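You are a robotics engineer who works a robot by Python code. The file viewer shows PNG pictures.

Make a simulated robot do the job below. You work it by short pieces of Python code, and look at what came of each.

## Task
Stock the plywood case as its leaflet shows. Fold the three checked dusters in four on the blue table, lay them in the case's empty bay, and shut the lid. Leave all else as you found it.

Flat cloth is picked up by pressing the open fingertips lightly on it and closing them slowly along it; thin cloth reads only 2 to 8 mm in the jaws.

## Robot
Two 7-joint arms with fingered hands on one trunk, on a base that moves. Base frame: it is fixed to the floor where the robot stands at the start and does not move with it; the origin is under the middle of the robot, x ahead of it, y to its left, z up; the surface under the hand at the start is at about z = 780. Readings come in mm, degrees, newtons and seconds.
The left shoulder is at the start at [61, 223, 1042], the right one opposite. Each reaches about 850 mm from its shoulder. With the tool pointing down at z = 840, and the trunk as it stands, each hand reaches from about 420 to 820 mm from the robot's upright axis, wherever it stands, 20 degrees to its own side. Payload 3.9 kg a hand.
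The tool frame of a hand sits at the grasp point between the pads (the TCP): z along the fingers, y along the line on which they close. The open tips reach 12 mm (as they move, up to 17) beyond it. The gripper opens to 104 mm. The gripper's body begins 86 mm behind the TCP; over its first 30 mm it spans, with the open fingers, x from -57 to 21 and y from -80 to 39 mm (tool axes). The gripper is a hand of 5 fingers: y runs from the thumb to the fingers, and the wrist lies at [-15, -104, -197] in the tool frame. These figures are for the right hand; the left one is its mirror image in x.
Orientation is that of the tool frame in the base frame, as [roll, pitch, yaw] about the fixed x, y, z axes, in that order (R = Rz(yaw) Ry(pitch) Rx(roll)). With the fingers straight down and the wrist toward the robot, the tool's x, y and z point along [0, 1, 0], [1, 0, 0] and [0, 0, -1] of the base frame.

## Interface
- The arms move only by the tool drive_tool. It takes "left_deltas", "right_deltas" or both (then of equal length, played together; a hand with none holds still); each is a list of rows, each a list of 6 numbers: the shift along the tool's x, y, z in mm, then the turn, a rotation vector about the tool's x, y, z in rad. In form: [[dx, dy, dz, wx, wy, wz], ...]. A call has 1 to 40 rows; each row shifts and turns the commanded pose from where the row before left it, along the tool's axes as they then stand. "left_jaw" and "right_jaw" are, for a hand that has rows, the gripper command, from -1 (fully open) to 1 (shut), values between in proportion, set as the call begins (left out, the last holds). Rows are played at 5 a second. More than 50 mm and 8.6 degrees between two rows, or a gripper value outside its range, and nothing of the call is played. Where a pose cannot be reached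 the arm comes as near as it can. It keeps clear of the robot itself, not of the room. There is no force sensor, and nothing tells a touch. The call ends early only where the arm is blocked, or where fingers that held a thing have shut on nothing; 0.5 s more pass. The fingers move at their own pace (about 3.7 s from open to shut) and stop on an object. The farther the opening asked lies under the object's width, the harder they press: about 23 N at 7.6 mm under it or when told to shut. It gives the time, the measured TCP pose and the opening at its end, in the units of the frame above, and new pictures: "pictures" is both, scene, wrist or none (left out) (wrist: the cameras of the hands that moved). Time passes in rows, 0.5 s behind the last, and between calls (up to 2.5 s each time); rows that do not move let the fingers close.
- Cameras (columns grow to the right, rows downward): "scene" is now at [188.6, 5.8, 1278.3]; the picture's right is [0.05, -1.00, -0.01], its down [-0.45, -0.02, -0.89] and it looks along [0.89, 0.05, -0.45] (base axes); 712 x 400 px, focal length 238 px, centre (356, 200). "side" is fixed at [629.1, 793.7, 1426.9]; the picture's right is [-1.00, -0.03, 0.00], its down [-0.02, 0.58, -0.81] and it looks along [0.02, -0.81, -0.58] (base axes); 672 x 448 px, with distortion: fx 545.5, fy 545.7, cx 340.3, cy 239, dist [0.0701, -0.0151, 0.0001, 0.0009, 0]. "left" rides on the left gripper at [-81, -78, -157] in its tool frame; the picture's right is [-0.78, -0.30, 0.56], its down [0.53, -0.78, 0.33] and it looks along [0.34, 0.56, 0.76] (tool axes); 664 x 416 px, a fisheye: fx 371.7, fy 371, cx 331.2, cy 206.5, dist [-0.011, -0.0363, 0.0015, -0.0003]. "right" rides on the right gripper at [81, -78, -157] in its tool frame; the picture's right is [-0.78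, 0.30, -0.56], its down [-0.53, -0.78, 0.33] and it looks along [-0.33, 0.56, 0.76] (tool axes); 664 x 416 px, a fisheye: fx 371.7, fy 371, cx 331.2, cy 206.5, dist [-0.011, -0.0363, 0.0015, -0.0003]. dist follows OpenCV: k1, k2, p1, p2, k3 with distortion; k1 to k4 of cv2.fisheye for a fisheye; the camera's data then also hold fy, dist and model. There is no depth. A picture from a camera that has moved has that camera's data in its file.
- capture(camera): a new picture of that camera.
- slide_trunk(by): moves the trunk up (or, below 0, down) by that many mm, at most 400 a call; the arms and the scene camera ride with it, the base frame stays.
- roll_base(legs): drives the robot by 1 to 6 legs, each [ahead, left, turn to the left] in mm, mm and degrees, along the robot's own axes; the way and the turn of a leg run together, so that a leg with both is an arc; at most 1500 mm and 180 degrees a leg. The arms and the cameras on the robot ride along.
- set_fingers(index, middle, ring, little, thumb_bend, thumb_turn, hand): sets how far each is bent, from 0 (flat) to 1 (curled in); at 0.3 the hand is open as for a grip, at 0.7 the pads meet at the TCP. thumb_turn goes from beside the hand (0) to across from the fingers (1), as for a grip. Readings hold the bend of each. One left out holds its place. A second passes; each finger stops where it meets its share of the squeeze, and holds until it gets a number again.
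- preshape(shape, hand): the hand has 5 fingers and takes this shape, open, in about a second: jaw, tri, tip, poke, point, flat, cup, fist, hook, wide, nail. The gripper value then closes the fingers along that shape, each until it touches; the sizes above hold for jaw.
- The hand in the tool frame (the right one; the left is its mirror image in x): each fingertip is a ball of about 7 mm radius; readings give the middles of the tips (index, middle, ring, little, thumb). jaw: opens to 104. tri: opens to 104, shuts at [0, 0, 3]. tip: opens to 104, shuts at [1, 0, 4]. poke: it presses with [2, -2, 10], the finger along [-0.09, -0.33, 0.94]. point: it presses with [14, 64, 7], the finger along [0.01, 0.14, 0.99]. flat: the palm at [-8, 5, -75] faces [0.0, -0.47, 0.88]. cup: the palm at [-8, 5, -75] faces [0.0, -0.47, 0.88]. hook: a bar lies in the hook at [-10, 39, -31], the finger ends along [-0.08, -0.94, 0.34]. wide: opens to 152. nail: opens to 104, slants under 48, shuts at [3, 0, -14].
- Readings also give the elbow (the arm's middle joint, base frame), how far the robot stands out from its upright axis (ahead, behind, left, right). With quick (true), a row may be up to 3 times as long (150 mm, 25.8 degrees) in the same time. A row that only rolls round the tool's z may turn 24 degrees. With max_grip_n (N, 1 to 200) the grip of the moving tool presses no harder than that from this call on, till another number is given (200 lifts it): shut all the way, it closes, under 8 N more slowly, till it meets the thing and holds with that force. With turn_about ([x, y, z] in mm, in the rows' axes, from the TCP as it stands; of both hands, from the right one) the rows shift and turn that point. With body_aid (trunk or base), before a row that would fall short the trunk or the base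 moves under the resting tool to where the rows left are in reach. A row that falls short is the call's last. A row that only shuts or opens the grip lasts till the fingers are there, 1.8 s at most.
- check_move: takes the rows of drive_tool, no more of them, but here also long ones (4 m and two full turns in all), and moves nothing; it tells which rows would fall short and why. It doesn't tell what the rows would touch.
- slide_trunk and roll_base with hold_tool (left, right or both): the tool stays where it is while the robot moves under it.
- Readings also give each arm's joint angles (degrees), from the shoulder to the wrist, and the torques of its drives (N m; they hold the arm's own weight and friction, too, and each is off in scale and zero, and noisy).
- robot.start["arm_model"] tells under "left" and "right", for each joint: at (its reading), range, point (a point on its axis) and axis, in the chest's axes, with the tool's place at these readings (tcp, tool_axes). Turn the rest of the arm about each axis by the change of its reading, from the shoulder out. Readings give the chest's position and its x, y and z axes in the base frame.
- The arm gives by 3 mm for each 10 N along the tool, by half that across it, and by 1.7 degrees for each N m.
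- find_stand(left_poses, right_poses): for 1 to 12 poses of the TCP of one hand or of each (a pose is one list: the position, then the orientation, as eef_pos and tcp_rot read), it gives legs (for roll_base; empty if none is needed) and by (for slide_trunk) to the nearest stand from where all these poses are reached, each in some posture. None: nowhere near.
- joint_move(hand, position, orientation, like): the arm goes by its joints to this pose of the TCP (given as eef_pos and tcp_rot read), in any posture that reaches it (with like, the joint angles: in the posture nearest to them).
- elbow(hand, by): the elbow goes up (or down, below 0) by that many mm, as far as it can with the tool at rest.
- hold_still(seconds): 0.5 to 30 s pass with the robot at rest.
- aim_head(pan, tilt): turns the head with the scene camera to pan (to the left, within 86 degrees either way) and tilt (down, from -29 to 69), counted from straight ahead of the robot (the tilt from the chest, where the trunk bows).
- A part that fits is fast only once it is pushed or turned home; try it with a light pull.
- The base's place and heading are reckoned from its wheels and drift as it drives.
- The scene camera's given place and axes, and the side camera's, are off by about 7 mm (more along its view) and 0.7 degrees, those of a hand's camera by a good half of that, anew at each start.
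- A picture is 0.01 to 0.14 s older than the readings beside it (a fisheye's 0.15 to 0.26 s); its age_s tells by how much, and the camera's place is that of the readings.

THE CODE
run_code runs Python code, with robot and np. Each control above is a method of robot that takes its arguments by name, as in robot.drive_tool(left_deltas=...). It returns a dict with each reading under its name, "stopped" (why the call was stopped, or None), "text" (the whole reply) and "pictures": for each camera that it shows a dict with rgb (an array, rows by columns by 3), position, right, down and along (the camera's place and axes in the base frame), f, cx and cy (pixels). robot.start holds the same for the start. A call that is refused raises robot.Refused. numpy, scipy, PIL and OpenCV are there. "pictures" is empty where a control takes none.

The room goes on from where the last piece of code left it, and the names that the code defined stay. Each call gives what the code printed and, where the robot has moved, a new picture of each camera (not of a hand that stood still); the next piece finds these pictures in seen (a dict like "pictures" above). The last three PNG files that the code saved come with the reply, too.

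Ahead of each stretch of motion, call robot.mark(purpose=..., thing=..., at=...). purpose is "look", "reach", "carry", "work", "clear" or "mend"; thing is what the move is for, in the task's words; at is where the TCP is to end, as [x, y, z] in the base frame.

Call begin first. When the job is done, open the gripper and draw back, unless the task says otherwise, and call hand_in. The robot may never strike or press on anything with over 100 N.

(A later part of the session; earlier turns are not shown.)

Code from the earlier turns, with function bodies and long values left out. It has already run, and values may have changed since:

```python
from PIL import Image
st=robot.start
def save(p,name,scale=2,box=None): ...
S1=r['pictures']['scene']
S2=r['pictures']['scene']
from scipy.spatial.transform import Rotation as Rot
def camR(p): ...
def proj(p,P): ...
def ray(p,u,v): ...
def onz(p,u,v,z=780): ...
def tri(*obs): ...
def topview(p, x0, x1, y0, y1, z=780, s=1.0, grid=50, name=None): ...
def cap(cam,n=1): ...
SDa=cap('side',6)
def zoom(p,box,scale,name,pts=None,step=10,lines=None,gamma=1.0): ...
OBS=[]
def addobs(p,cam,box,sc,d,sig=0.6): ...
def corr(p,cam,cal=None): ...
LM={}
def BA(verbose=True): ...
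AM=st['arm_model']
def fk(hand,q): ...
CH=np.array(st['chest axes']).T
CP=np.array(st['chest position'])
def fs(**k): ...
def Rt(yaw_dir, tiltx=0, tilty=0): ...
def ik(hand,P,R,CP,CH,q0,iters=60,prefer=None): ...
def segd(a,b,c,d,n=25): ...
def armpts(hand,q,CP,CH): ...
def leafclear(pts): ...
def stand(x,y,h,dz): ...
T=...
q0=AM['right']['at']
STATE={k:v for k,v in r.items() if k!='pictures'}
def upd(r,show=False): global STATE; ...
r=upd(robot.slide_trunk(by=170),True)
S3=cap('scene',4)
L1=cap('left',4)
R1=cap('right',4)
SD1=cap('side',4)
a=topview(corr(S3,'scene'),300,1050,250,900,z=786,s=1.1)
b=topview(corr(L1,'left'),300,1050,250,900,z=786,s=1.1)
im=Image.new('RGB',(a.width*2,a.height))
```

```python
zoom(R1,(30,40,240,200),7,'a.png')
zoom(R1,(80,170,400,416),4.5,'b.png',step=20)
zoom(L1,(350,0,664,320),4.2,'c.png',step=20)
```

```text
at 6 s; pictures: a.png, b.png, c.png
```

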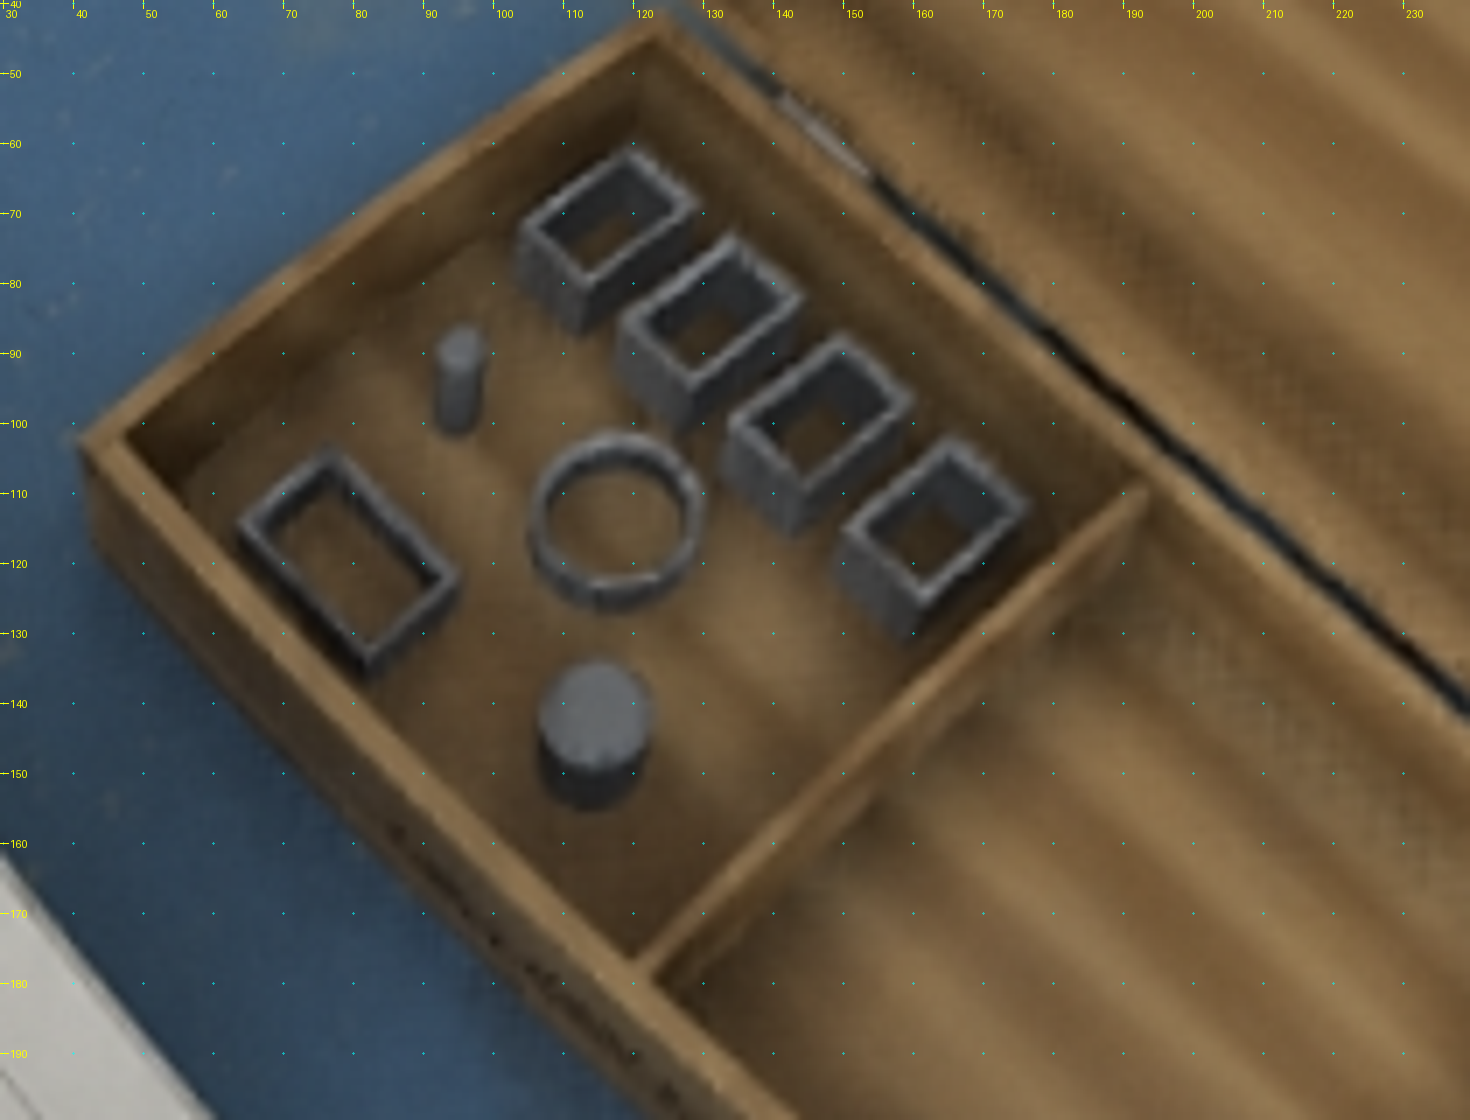

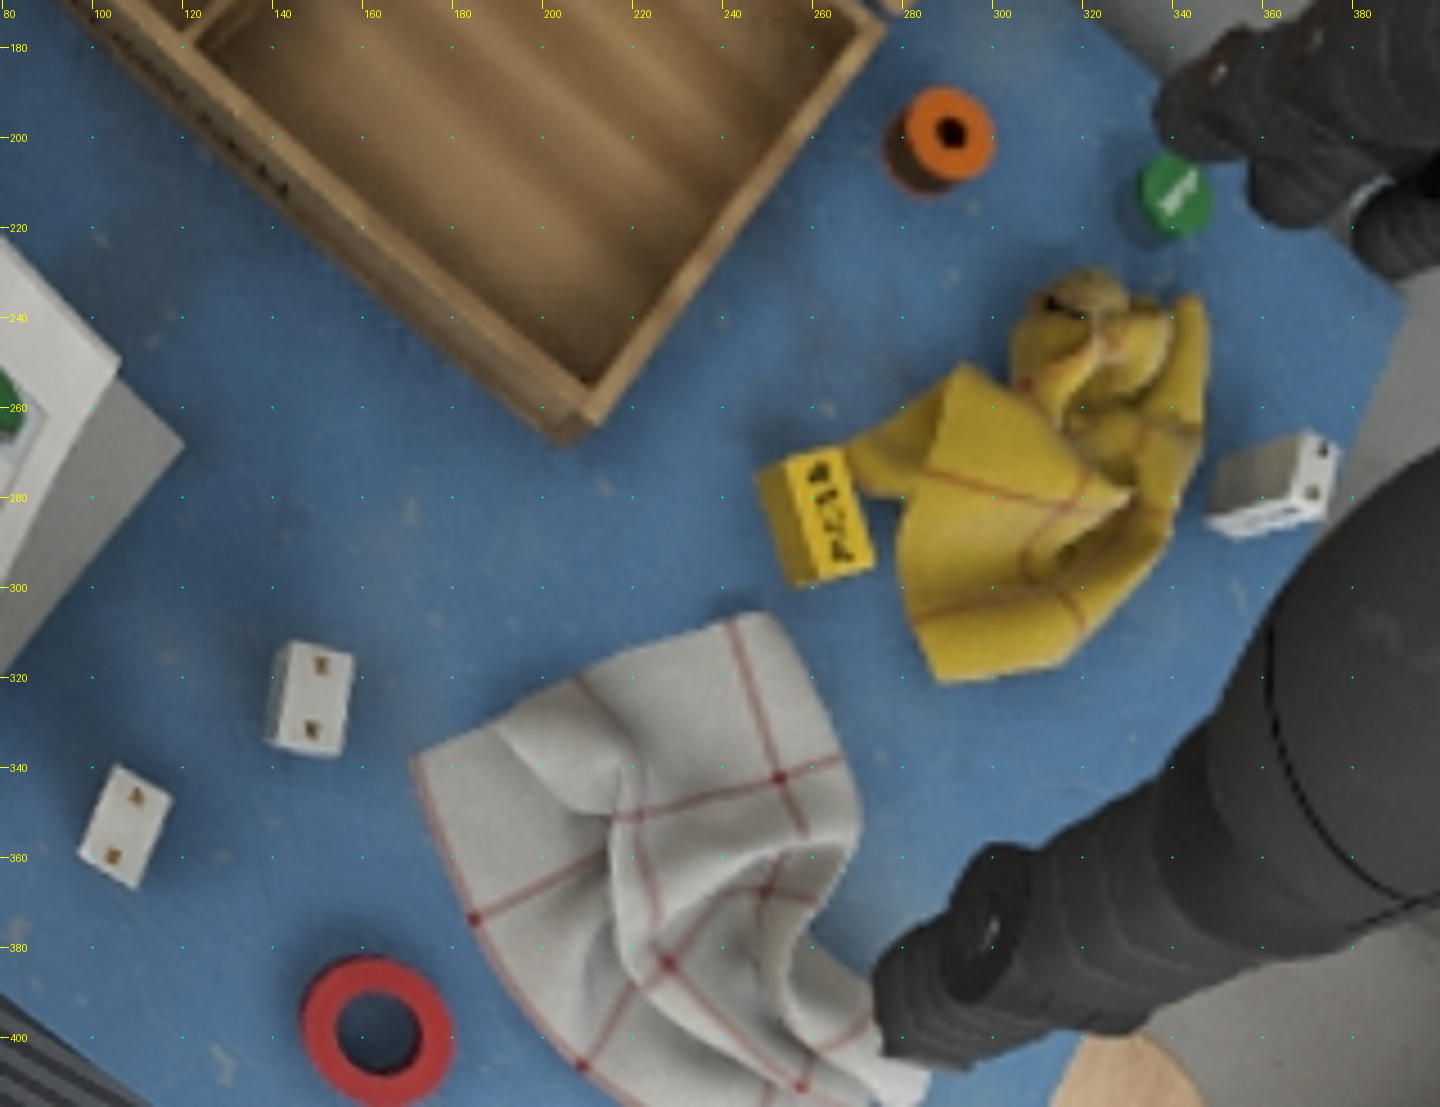

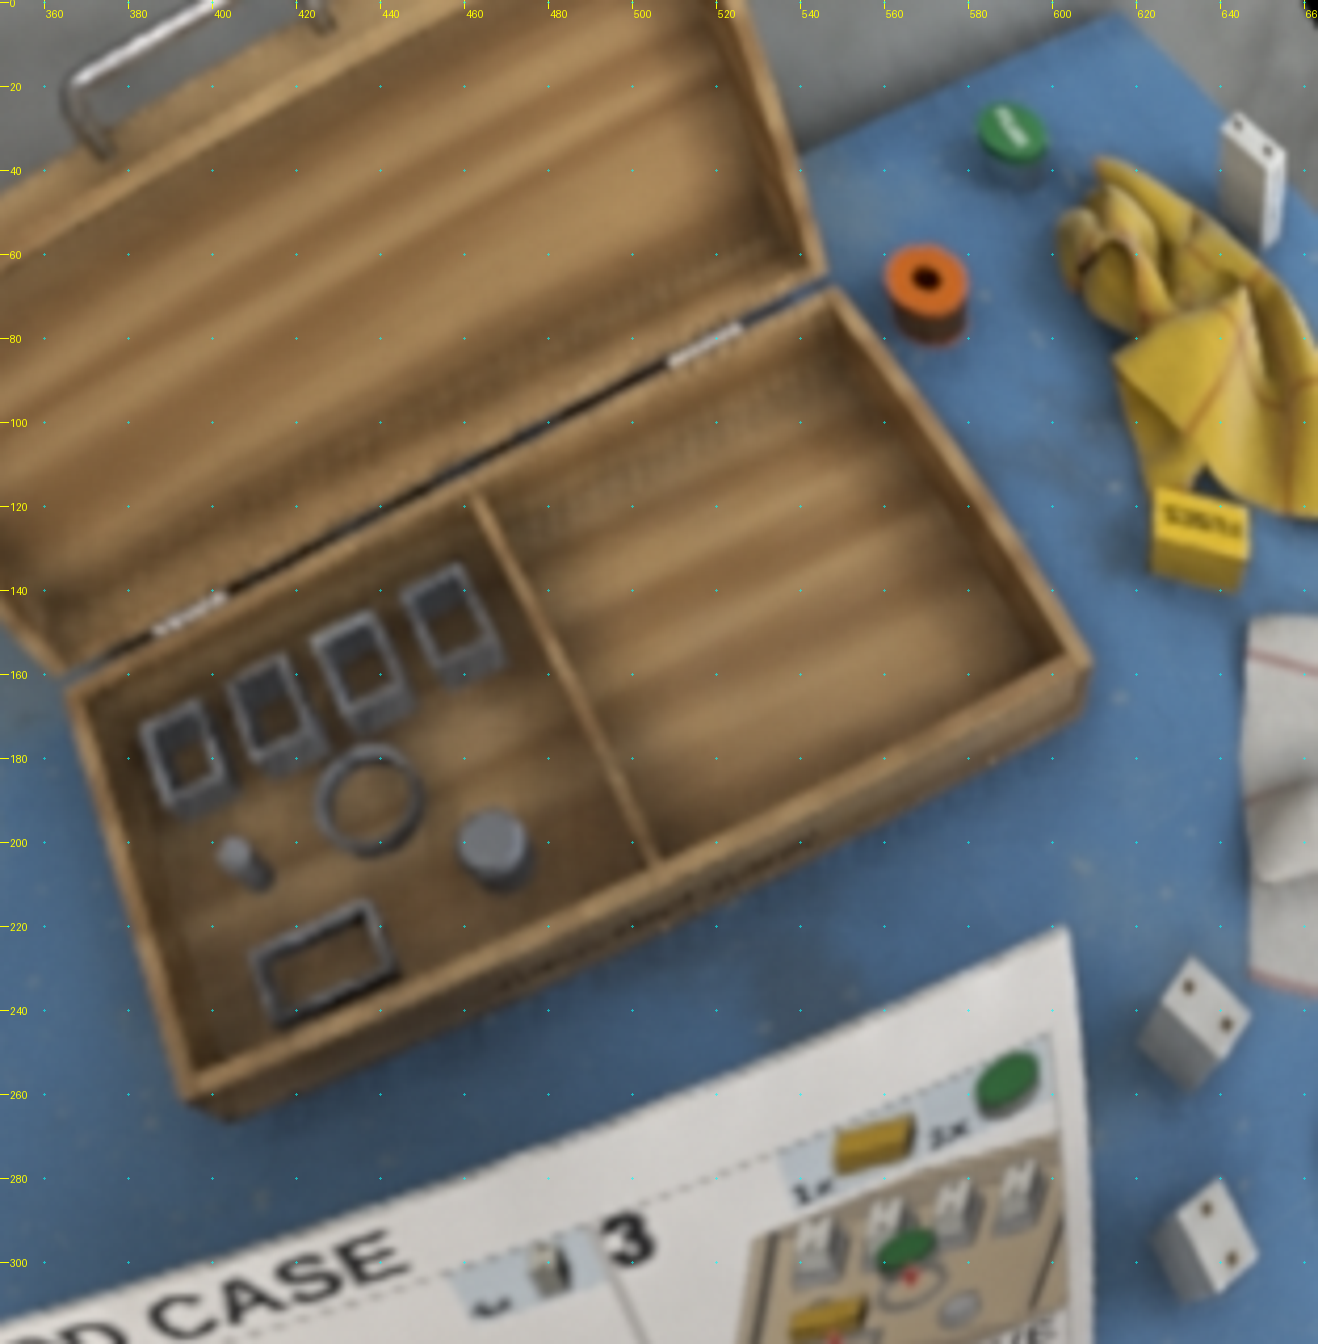

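```python
m4=lambda *p:tuple(np.mean(p,0))
addobs(R1,'right',(30,40),7,dict(S1=m4((520,226),(629,144),(701,205),(587,287)),S2=m4((618,319),(731,233),(803,296),(692,388)),S3=m4((725,421),(840,331),(915,401),(800,492)),S4=m4((839,528),(953,436),(1030,506),(918,603)),ring=(617,511),peg=(598,711),pin=(461,345),fh=m4((238,521),(330,447),(460,574),(367,663)),FLt=(77,440),BLt=(660,8)))
addobs(R1,'right',(80,170),4.5,dict(FRt=(597,425),FRb=(562,449),BRt=(886,30),spool=(951,132),lfR=(122,361),lfB=(185,445),Af=(321,665),An=(312,730),Bf=(137,796),Bn=(113,857),w1=(780,777),w2=(474,918),Cf=(1322,451),Cn=(1314,492),tin=(1178,194),fuse=m4((783,455),(840,447),(875,567),(820,578)),w3=(582,1065),w4=(668,963),w5=(801,1086)))
addobs(L1,'left',(350,0),4.2,dict(FRt=(1093,660),BRt=(833,285),spool=(926,277),lfR=(1067,927),Af=(1188,986),An=(1227,1024),Bf=(1206,1209),Bn=(1231,1259),Cf=(1238,125),Cn=(1268,151),tin=(1012,128),fuse=(1202,520),FLt=(183,1101),BLt=(66,689),S1=m4((138,723),(196,699),(225,777),(165,803)),S2=m4((222,677),(283,651),(316,732),(254,758)),S3=m4((310,632),(373,608),(406,687),(345,715)),S4=m4((399,587),(461,561),(498,640),(436,667)),ring=(368,796),peg=(492,843),pin=(235,853)))
addobs(S1,'scene',(270,80),5,dict(w3=(825,785),w4=(816,655),w5=(989,672),fuse=m4((609,328),(637,307),(717,346),(694,369))))
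addobs(SDa,'side',(90,80),4,dict(tin=(713,363),fuse=m4((1059,459),(1125,430),(1152,443),(1088,474))))
OBS.append((SD1,'side','lfR',466.5,144.5,0.7))
BA()
def pose(hand):
    return np.array(STATE[hand+'_eef_pos'],float),Rot.from_euler('xyz',STATE[hand+'_tcp_rot'],degrees=True).as_matrix()
def rows_from(p0,R0,poses):
    rows=[]
    for p,R in poses:
        rows.append(list(R0.T@(p-p0))+list(Rot.from_matrix(R0.T@R).as_rotvec())); p0,R0=p,R
    return [[float(x) for x in r] for r in rows]
def path(p0,R0,wps,step=42,rstep=7.5,smooth=True):
    # wps: list of (pos,R[,step]); returns poses along a corner-rounded path
    out=[];P=[np.array(p0,float)];Rs=[R0];cost=[0]
    for w in wps:
        p=np.array(w[0],float);R=Rs[-1] if w[1] is None else w[1];s=w[2] if len(w)>2 else step
        c=max(np.linalg.norm(p-P[-1])/s,np.degrees(Rot.from_matrix(Rs[-1].T@R).magnitude())/rstep,1e-3)
        P.append(p);Rs.append(R);cost.append(cost[-1]+c)
    n=max(1,int(np.ceil(cost[-1])));t=np.linspace(0,cost[-1],n+1)
    from scipy.spatial.transform import Slerp
    RR=Slerp(cost,Rot.from_matrix(np.array(Rs)))(np.clip(t,0,cost[-1])).as_matrix()
    PP=np.stack([np.interp(t,cost,np.array(P)[:,i]) for i in range(3)],1)
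    if smooth and n>3:
        Q=PP.copy();Q[1:-1]=0.25*PP[:-2]+0.5*PP[1:-1]+0.25*PP[2:];PP=Q
    return list(zip(PP[1:],RR[1:]))
def check(hand,wps,**k):
    p0,R0=pose(hand); rows=rows_from(p0,R0,path(p0,R0,wps,**k))
    r=robot.check_move(**{hand+'_deltas':rows}); print(len(rows),r['text']); return r
Bc=(LM['Bf']+LM['Bn'])/2
r_=check('right',[([370,-70,960],Rt(1)),([Bc[0],Bc[1],900],Rt(1)),([Bc[0],Bc[1],838],Rt(1))])
print(r_.keys())
```

```text
scene [1.7 2.8 3. ] [ 0.3  -0.3   0.53]
side [-0.2  4.1  1.2] [-0.01  0.39 -0.25]
left [-3.9 -1.8  7.2] [-0.74  0.01  0.16]
right [-0.3 -3.2 -2.6] [ 0.22 -0.09 -0.18]
Af [439.6 -71.  848.8] [1.8 1.2 2.6]
An [418.3 -77.2 849.5] [1.8 1.2 2.9]
BLt [845.  273.5 835.1] [2.7 2.  2.4]
BRt [ 788.6 -151.2  831.6] [2.8 1.8 2.5]
Bf [367.5 -34.8 849. ] [1.6 1.1 3.2]
Bn [345.3 -35.5 850.1] [1.5 1.1 3.2]
Cf [ 720.5 -413.1  847.4] [3.  2.7 3. ]
Cn [ 699.3 -414.4  847.1] [3.  2.8 3. ]
FLb [627.5 303.4 783.7] [2.2 1.7 2.3]
FLt [627.1 304.  836.5] [2.2 1.7 2.3]
FRb [ 568.6 -120.7  787.5] [2.8 1.6 3.9]
FRt [ 568.5 -120.6  835. ] [2.2 1.5 2.6]
S1 [787.9 239.5 817.1] [2.5 1.8 2.2]
S2 [781.3 192.9 817.7] [2.5 1.7 2.2]
S3 [774.9 146.4 817.6] [2.5 1.7 2.2]
S4 [768.2  99.6 817.7] [2.5 1.6 2.3]
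fh [663.3 228.8 805.7] [2.3 1.6 2.3]
fuse [ 592.8 -222.   815.1] [2.4 1.9 3. ]
lfB [490.9   7.5 783.1] [2.  1.3 2.7]
lfL [ 527.7  427.7 1045.7] [1.9 2.2 1.7]
lfR [ 451.7   13.7 1044.7] [1.8 1.1 1.8]
lidL [ 880.7  268.  1056.2] [2.5 2.  1.9]
lidR [ 821.9 -153.3 1059.8] [2.7 2.1 2.8]
peg [661.8 138.  819.2] [2.3 1.5 2.4]
pin [720.2 238.1 827.1] [2.4 1.7 2.2]
ring [720.4 175.7 803.8] [2.4 1.6 2.3]
spool [ 778.1 -203.6  808.3] [2.9 2.  2.6]
tFR [ 218.  -397.   781.3] [1.6 4.5 5.3]
tin [ 818.2 -317.1  812.6] [3.2 2.7 3.3]
w1 [ 490.6 -251.5  796.8] [2.2 1.9 3.1]
w2 [ 387.7 -166.5  783. ] [1.8 1.8 4.6]
w3 [ 352.4 -225.9  785.8] [1.9 2.2 5. ]
w4 [ 403.9 -236.   804. ] [2.1 2.2 4.7]
w5 [ 378.4 -299.3  814.2] [2.  2.6 4.6]
big side lidR [-0.2 -2. ]
big right lidR [-1.5  0.8]
big side lfR [-2.1 -0. ]
rms 0.5360789816540577
11 every row is in reach
right fingertips at the last pose, as now bent (base frame): [[413.0, -29.0, 837.0], [415.0, -45.0, 836.0], [415.0, -62.0, 840.0], [413.0, -78.0, 859.0], [297.0, -36.0, 838.0]]
dict_keys(['stopped', 'text', 'every row is in reach', 'right fingertips at the last pose, as now bent (base frame)', 'pictures'])
at 6 s; pictures: scene, side
```

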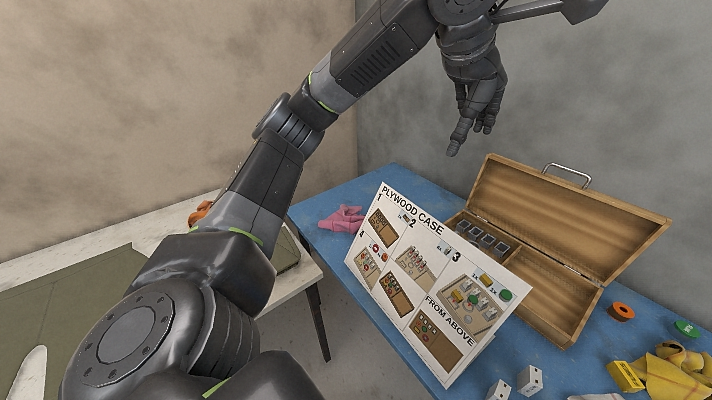

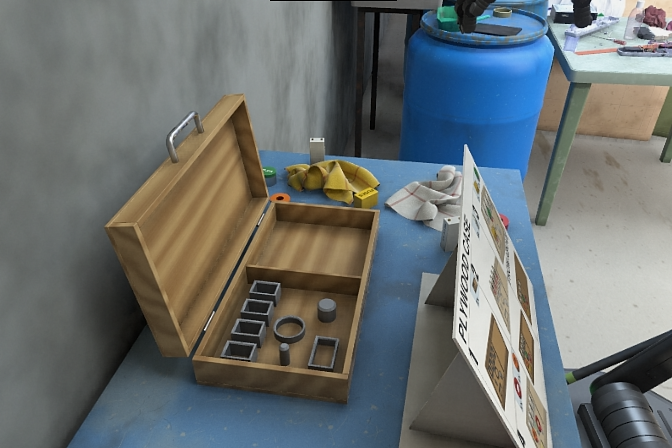

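```python
def jaw(w): return float(np.clip(1-2*w/104.,-1,1))
def brief(hand):
    print(hand,'t',STATE['clock'],STATE[hand+'_eef_pos'],STATE[hand+'_tcp_rot'],'w',STATE[hand+'_grip_width'],'q',STATE[hand+'_joint angles'],'elb',STATE[hand+'_elbow'],'chest',STATE['chest position'])
CMD={}
def cpose(hand):
    return CMD.get(hand) or pose(hand)
def go(hand,wps,w=None,extra=0,step=42,rstep=7.5,smooth=True,**k):
    p0,R0=cpose(hand); ps=path(p0,R0,wps,step,rstep,smooth); rows=rows_from(p0,R0,ps)+[[0.]*6]*extra
    a={hand+'_deltas':rows}
    if w is not None: a[hand+'_jaw']=jaw(w)
    r=upd(robot.drive_tool(**a,**k))
    p,R=pose(hand); e=p-ps[-1][0]
    if r.get('stopped') or np.linalg.norm(e)>4: CMD.pop(hand,None); print(r['text'][:600])
    else: CMD[hand]=ps[-1]
    brief(hand); print('  rows',len(rows),'err',e.round(1),np.degrees(Rot.from_matrix(ps[-1][1].T@R).as_rotvec()).round(1))
    return r
Ac=(LM['Af']+LM['An'])/2; d=LM['Af']-LM['An']; yA=np.degrees(np.arctan2(d[1],d[0])); print(Ac,yA)
robot.mark(purpose="reach", thing="first battery", at=[float(Ac[0]),float(Ac[1]),838])
upd(robot.aim_head(pan=-12,tilt=55))
r=upd(robot.preshape(shape='tri',hand='right'))
print(STATE['right_fingertips'],STATE['right_bend'])
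r=go('right',[([Ac[0],Ac[1],890],Rt(yA))],w=62)
print(r['text'])
R2=cap('right',4);S4=cap('scene',4);SD2=cap('side',4)
save(R2,'a.png',2.2);save(S4,'b.png',2.2)
```

```text
[428.94209688 -74.06480722 849.11455244] 16.293546670805213
[[8.5, 58.3, 2.6], [-8.8, 59.0, 4.2], [-24.7, -8.6, -50.9], [-36.4, -8.3, -57.0], [0.2, -59.2, 1.5]] [0.31, 0.3, 0.92, 0.92, 0.3, 0.97]
right t 11.2 [427.9, -74.7, 892.3] [-179.8, 0.0, 106.1] w 61.2 q [72.1, 38.5, -94.7, 117.9, -146.2, 69.6, -105.9] elb [268.0, -411.0, 1136.0] chest [-25.0, 0.4, 1223.3]
  rows 9 err [-1.  -0.6  2.3] [0.2 0.  0.2]
clock: 11.2
left_eef_pos: [454.7, 195.1, 1273.1]
left_tcp_rot: [-180.0, 0.2, 90.0]
left_grip_width: 103.6
left_shape: jaw
left_bend: [0.3, 0.3, 0.3, 0.3, 0.3, 0.97]
left_fingertips: [[-6.1, 57.6, 2.0], [10.9, 59.1, 4.9], [28.2, 59.8, -0.6], [42.5, 56.7, -19.1], [-0.1, -58.5, 1.1]]
left_joint angles: [100.9, 41.8, -54.4, 104.7, 74.2, -110.4, 54.0]
left_joint torques: [14.55, -1.27, 5.67, -1.05, -0.7, 0.59, 0.09]
left_elbow: [263.0, 429.0, 1280.0]
right_eef_pos: [427.9, -74.7, 892.3]
right_tcp_rot: [-179.8, 0.0, 106.1]
right_grip_width: 61.2
right_shape: tri
right_bend: [0.46, 0.46, 0.95, 0.96, 0.47, 0.99]
right_fingertips: [[9.4, 38.1, 4.1], [-8.6, 38.1, 4.5], [-25.4, -8.3, -54.5], [-35.8, -8.0, -60.7], [0.0, -39.8, 3.2]]
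right_joint angles: [72.1, 38.5, -94.7, 117.9, -146.2, 69.6, -105.9]
right_joint torques: [12.91, 1.56, 7.03, 1.67, -0.5, -0.21, 0.08]
right_elbow: [268.0, -411.0, 1136.0]
right joints allow a turn about the tool's z of: [310.0, -40.0]
trunk travel left (down, up): [-337.0, 54.0]
robot x, y, heading: [-3.8, 2.2, 0.2]
stands out: [530.0, 340.0, 510.0, 480.0]
chest position: [-25.0, 0.4, 1223.3]
chest axes: [[0.9999, 0.0, -0.0132], [0.0, 1.0, -0.0003], [0.0132, 0.0003, 0.9999]]
head pan, tilt: [-11.9, 54.9]
at 11 s; pictures: scene, right, side, a.png, b.png
```

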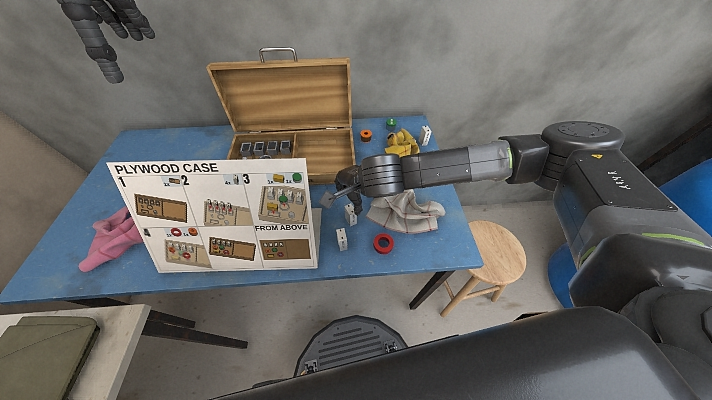

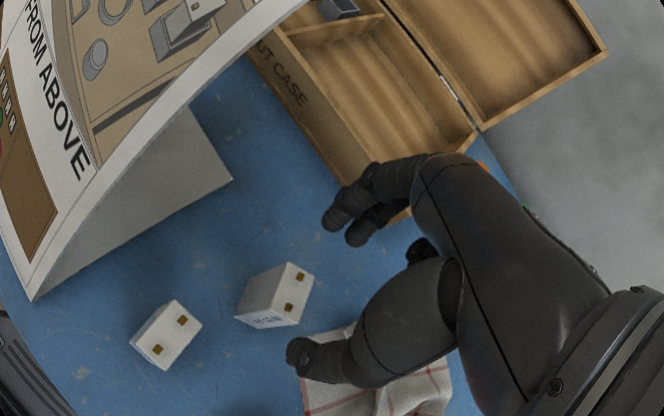

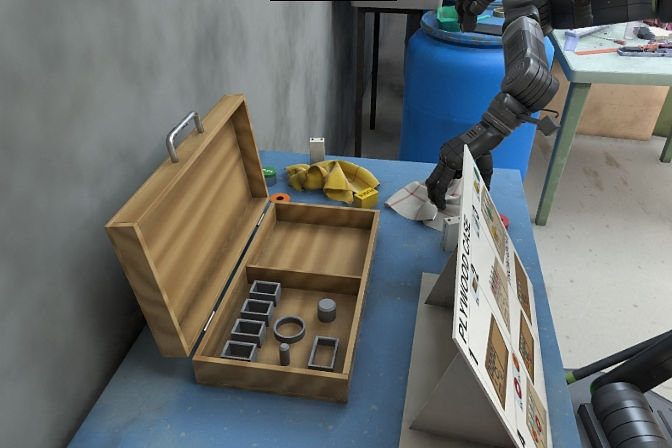

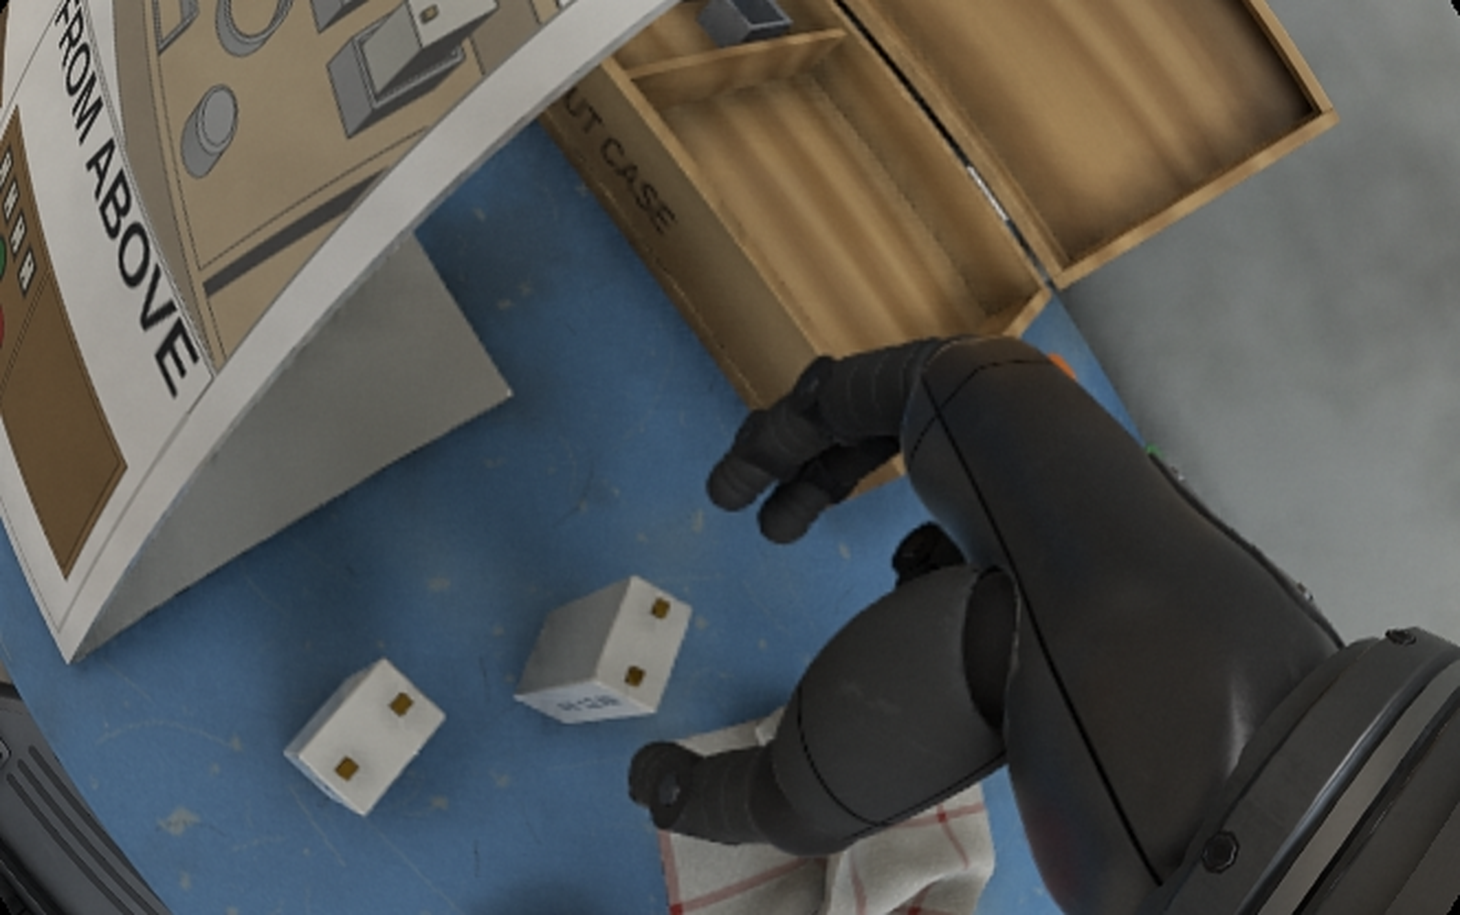

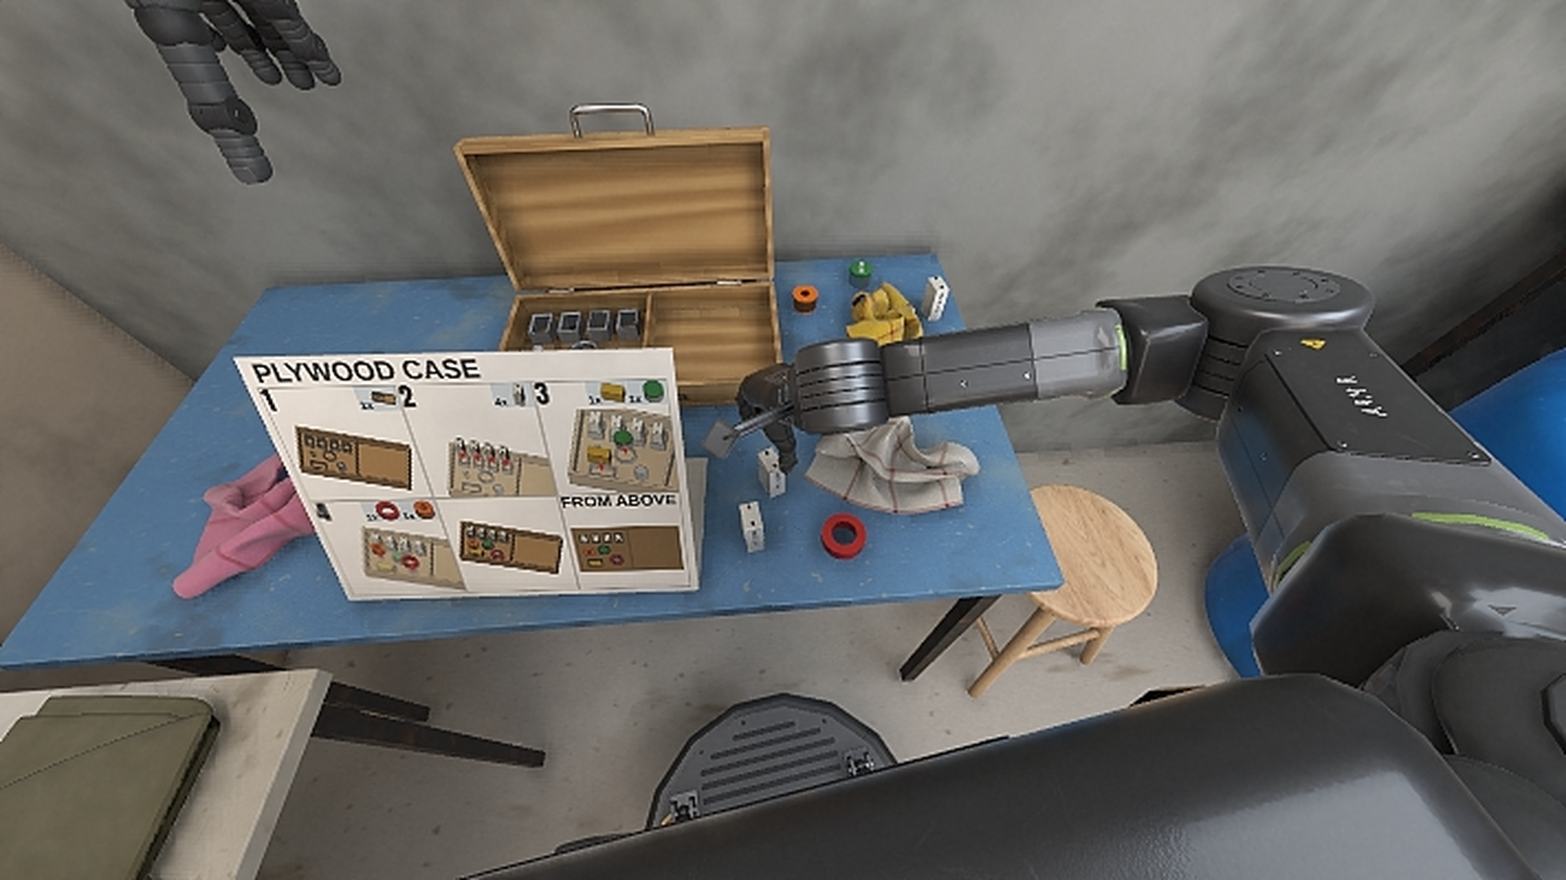

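```python
def camtool(pic,s,hand):
    p=np.array(s[hand+'_eef_pos']);R=Rot.from_euler('xyz',s[hand+'_tcp_rot'],degrees=True).as_matrix()
    return R.T@(pic['position']-p),R.T@camR(pic)
CT={h:camtool(st['pictures'][h],st,h) for h in('left','right')}
print(CT)
def toolpose(pic,hand):
    t,Rc=CT[hand];R=camR(pic)@Rc.T;return pic['position']-R@t,R
p,R=toolpose(R2,'right');print(p,Rot.from_matrix(R).as_euler('xyz',degrees=True))
tips=np.array(STATE['right_fingertips'])
uv=proj(corr(R2,'right'),p+tips@R.T)
print(uv, proj(R2,p+tips@R.T))
zoom(R2,(120,195,380,385),6,'a.png',pts=list(uv[[0,1,4]])+list(proj(corr(R2,'right'),[LM[k] for k in('Af','An','Bf','Bn')])))
zoom(R2,(210,0,620,200),3.8,'b.png',step=20,pts=list(proj(corr(R2,'right'),[LM[k] for k in('lfB','BRt','lidR','S4')])))
zoom(S4,(200,40,500,290),5,'c.png',step=20,pts=list(proj(corr(S4,'scene'),list(LM.values()))))
```

```text
{'left': (array([ -81.8740668 ,  -78.64740756, -156.68376582]), array([[-0.77636493,  0.5348734 ,  0.33341856],
       [-0.29696206, -0.77701945,  0.55502641],
       [ 0.55594157,  0.33189038,  0.76208775]])), 'right': (array([  80.76478837,  -77.81585029, -157.36442547]), array([[-0.77580564, -0.53494244, -0.33460752],
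       [ 0.29630338, -0.77706622,  0.55531289],
       [-0.55707263,  0.33166953,  0.76135761]]))}
[427.76002621 -74.64040288 892.258679  ] [-1.79706858e+02  1.35979595e-02  1.06062411e+02]
[[331.83031162 216.28816685]
 [354.91969147 232.50409783]
 [436.20575434 299.3524496 ]
 [460.9976097  305.61235412]
 [300.31169221 349.93978565]] [[330.78471642 209.4067061 ]
 [354.22756731 225.92826622]
 [437.24033258 292.01670425]
 [462.49539405 298.40789455]
 [299.08489977 344.6747856 ]]
at 11 s; pictures: a.png, b.png, c.png
```

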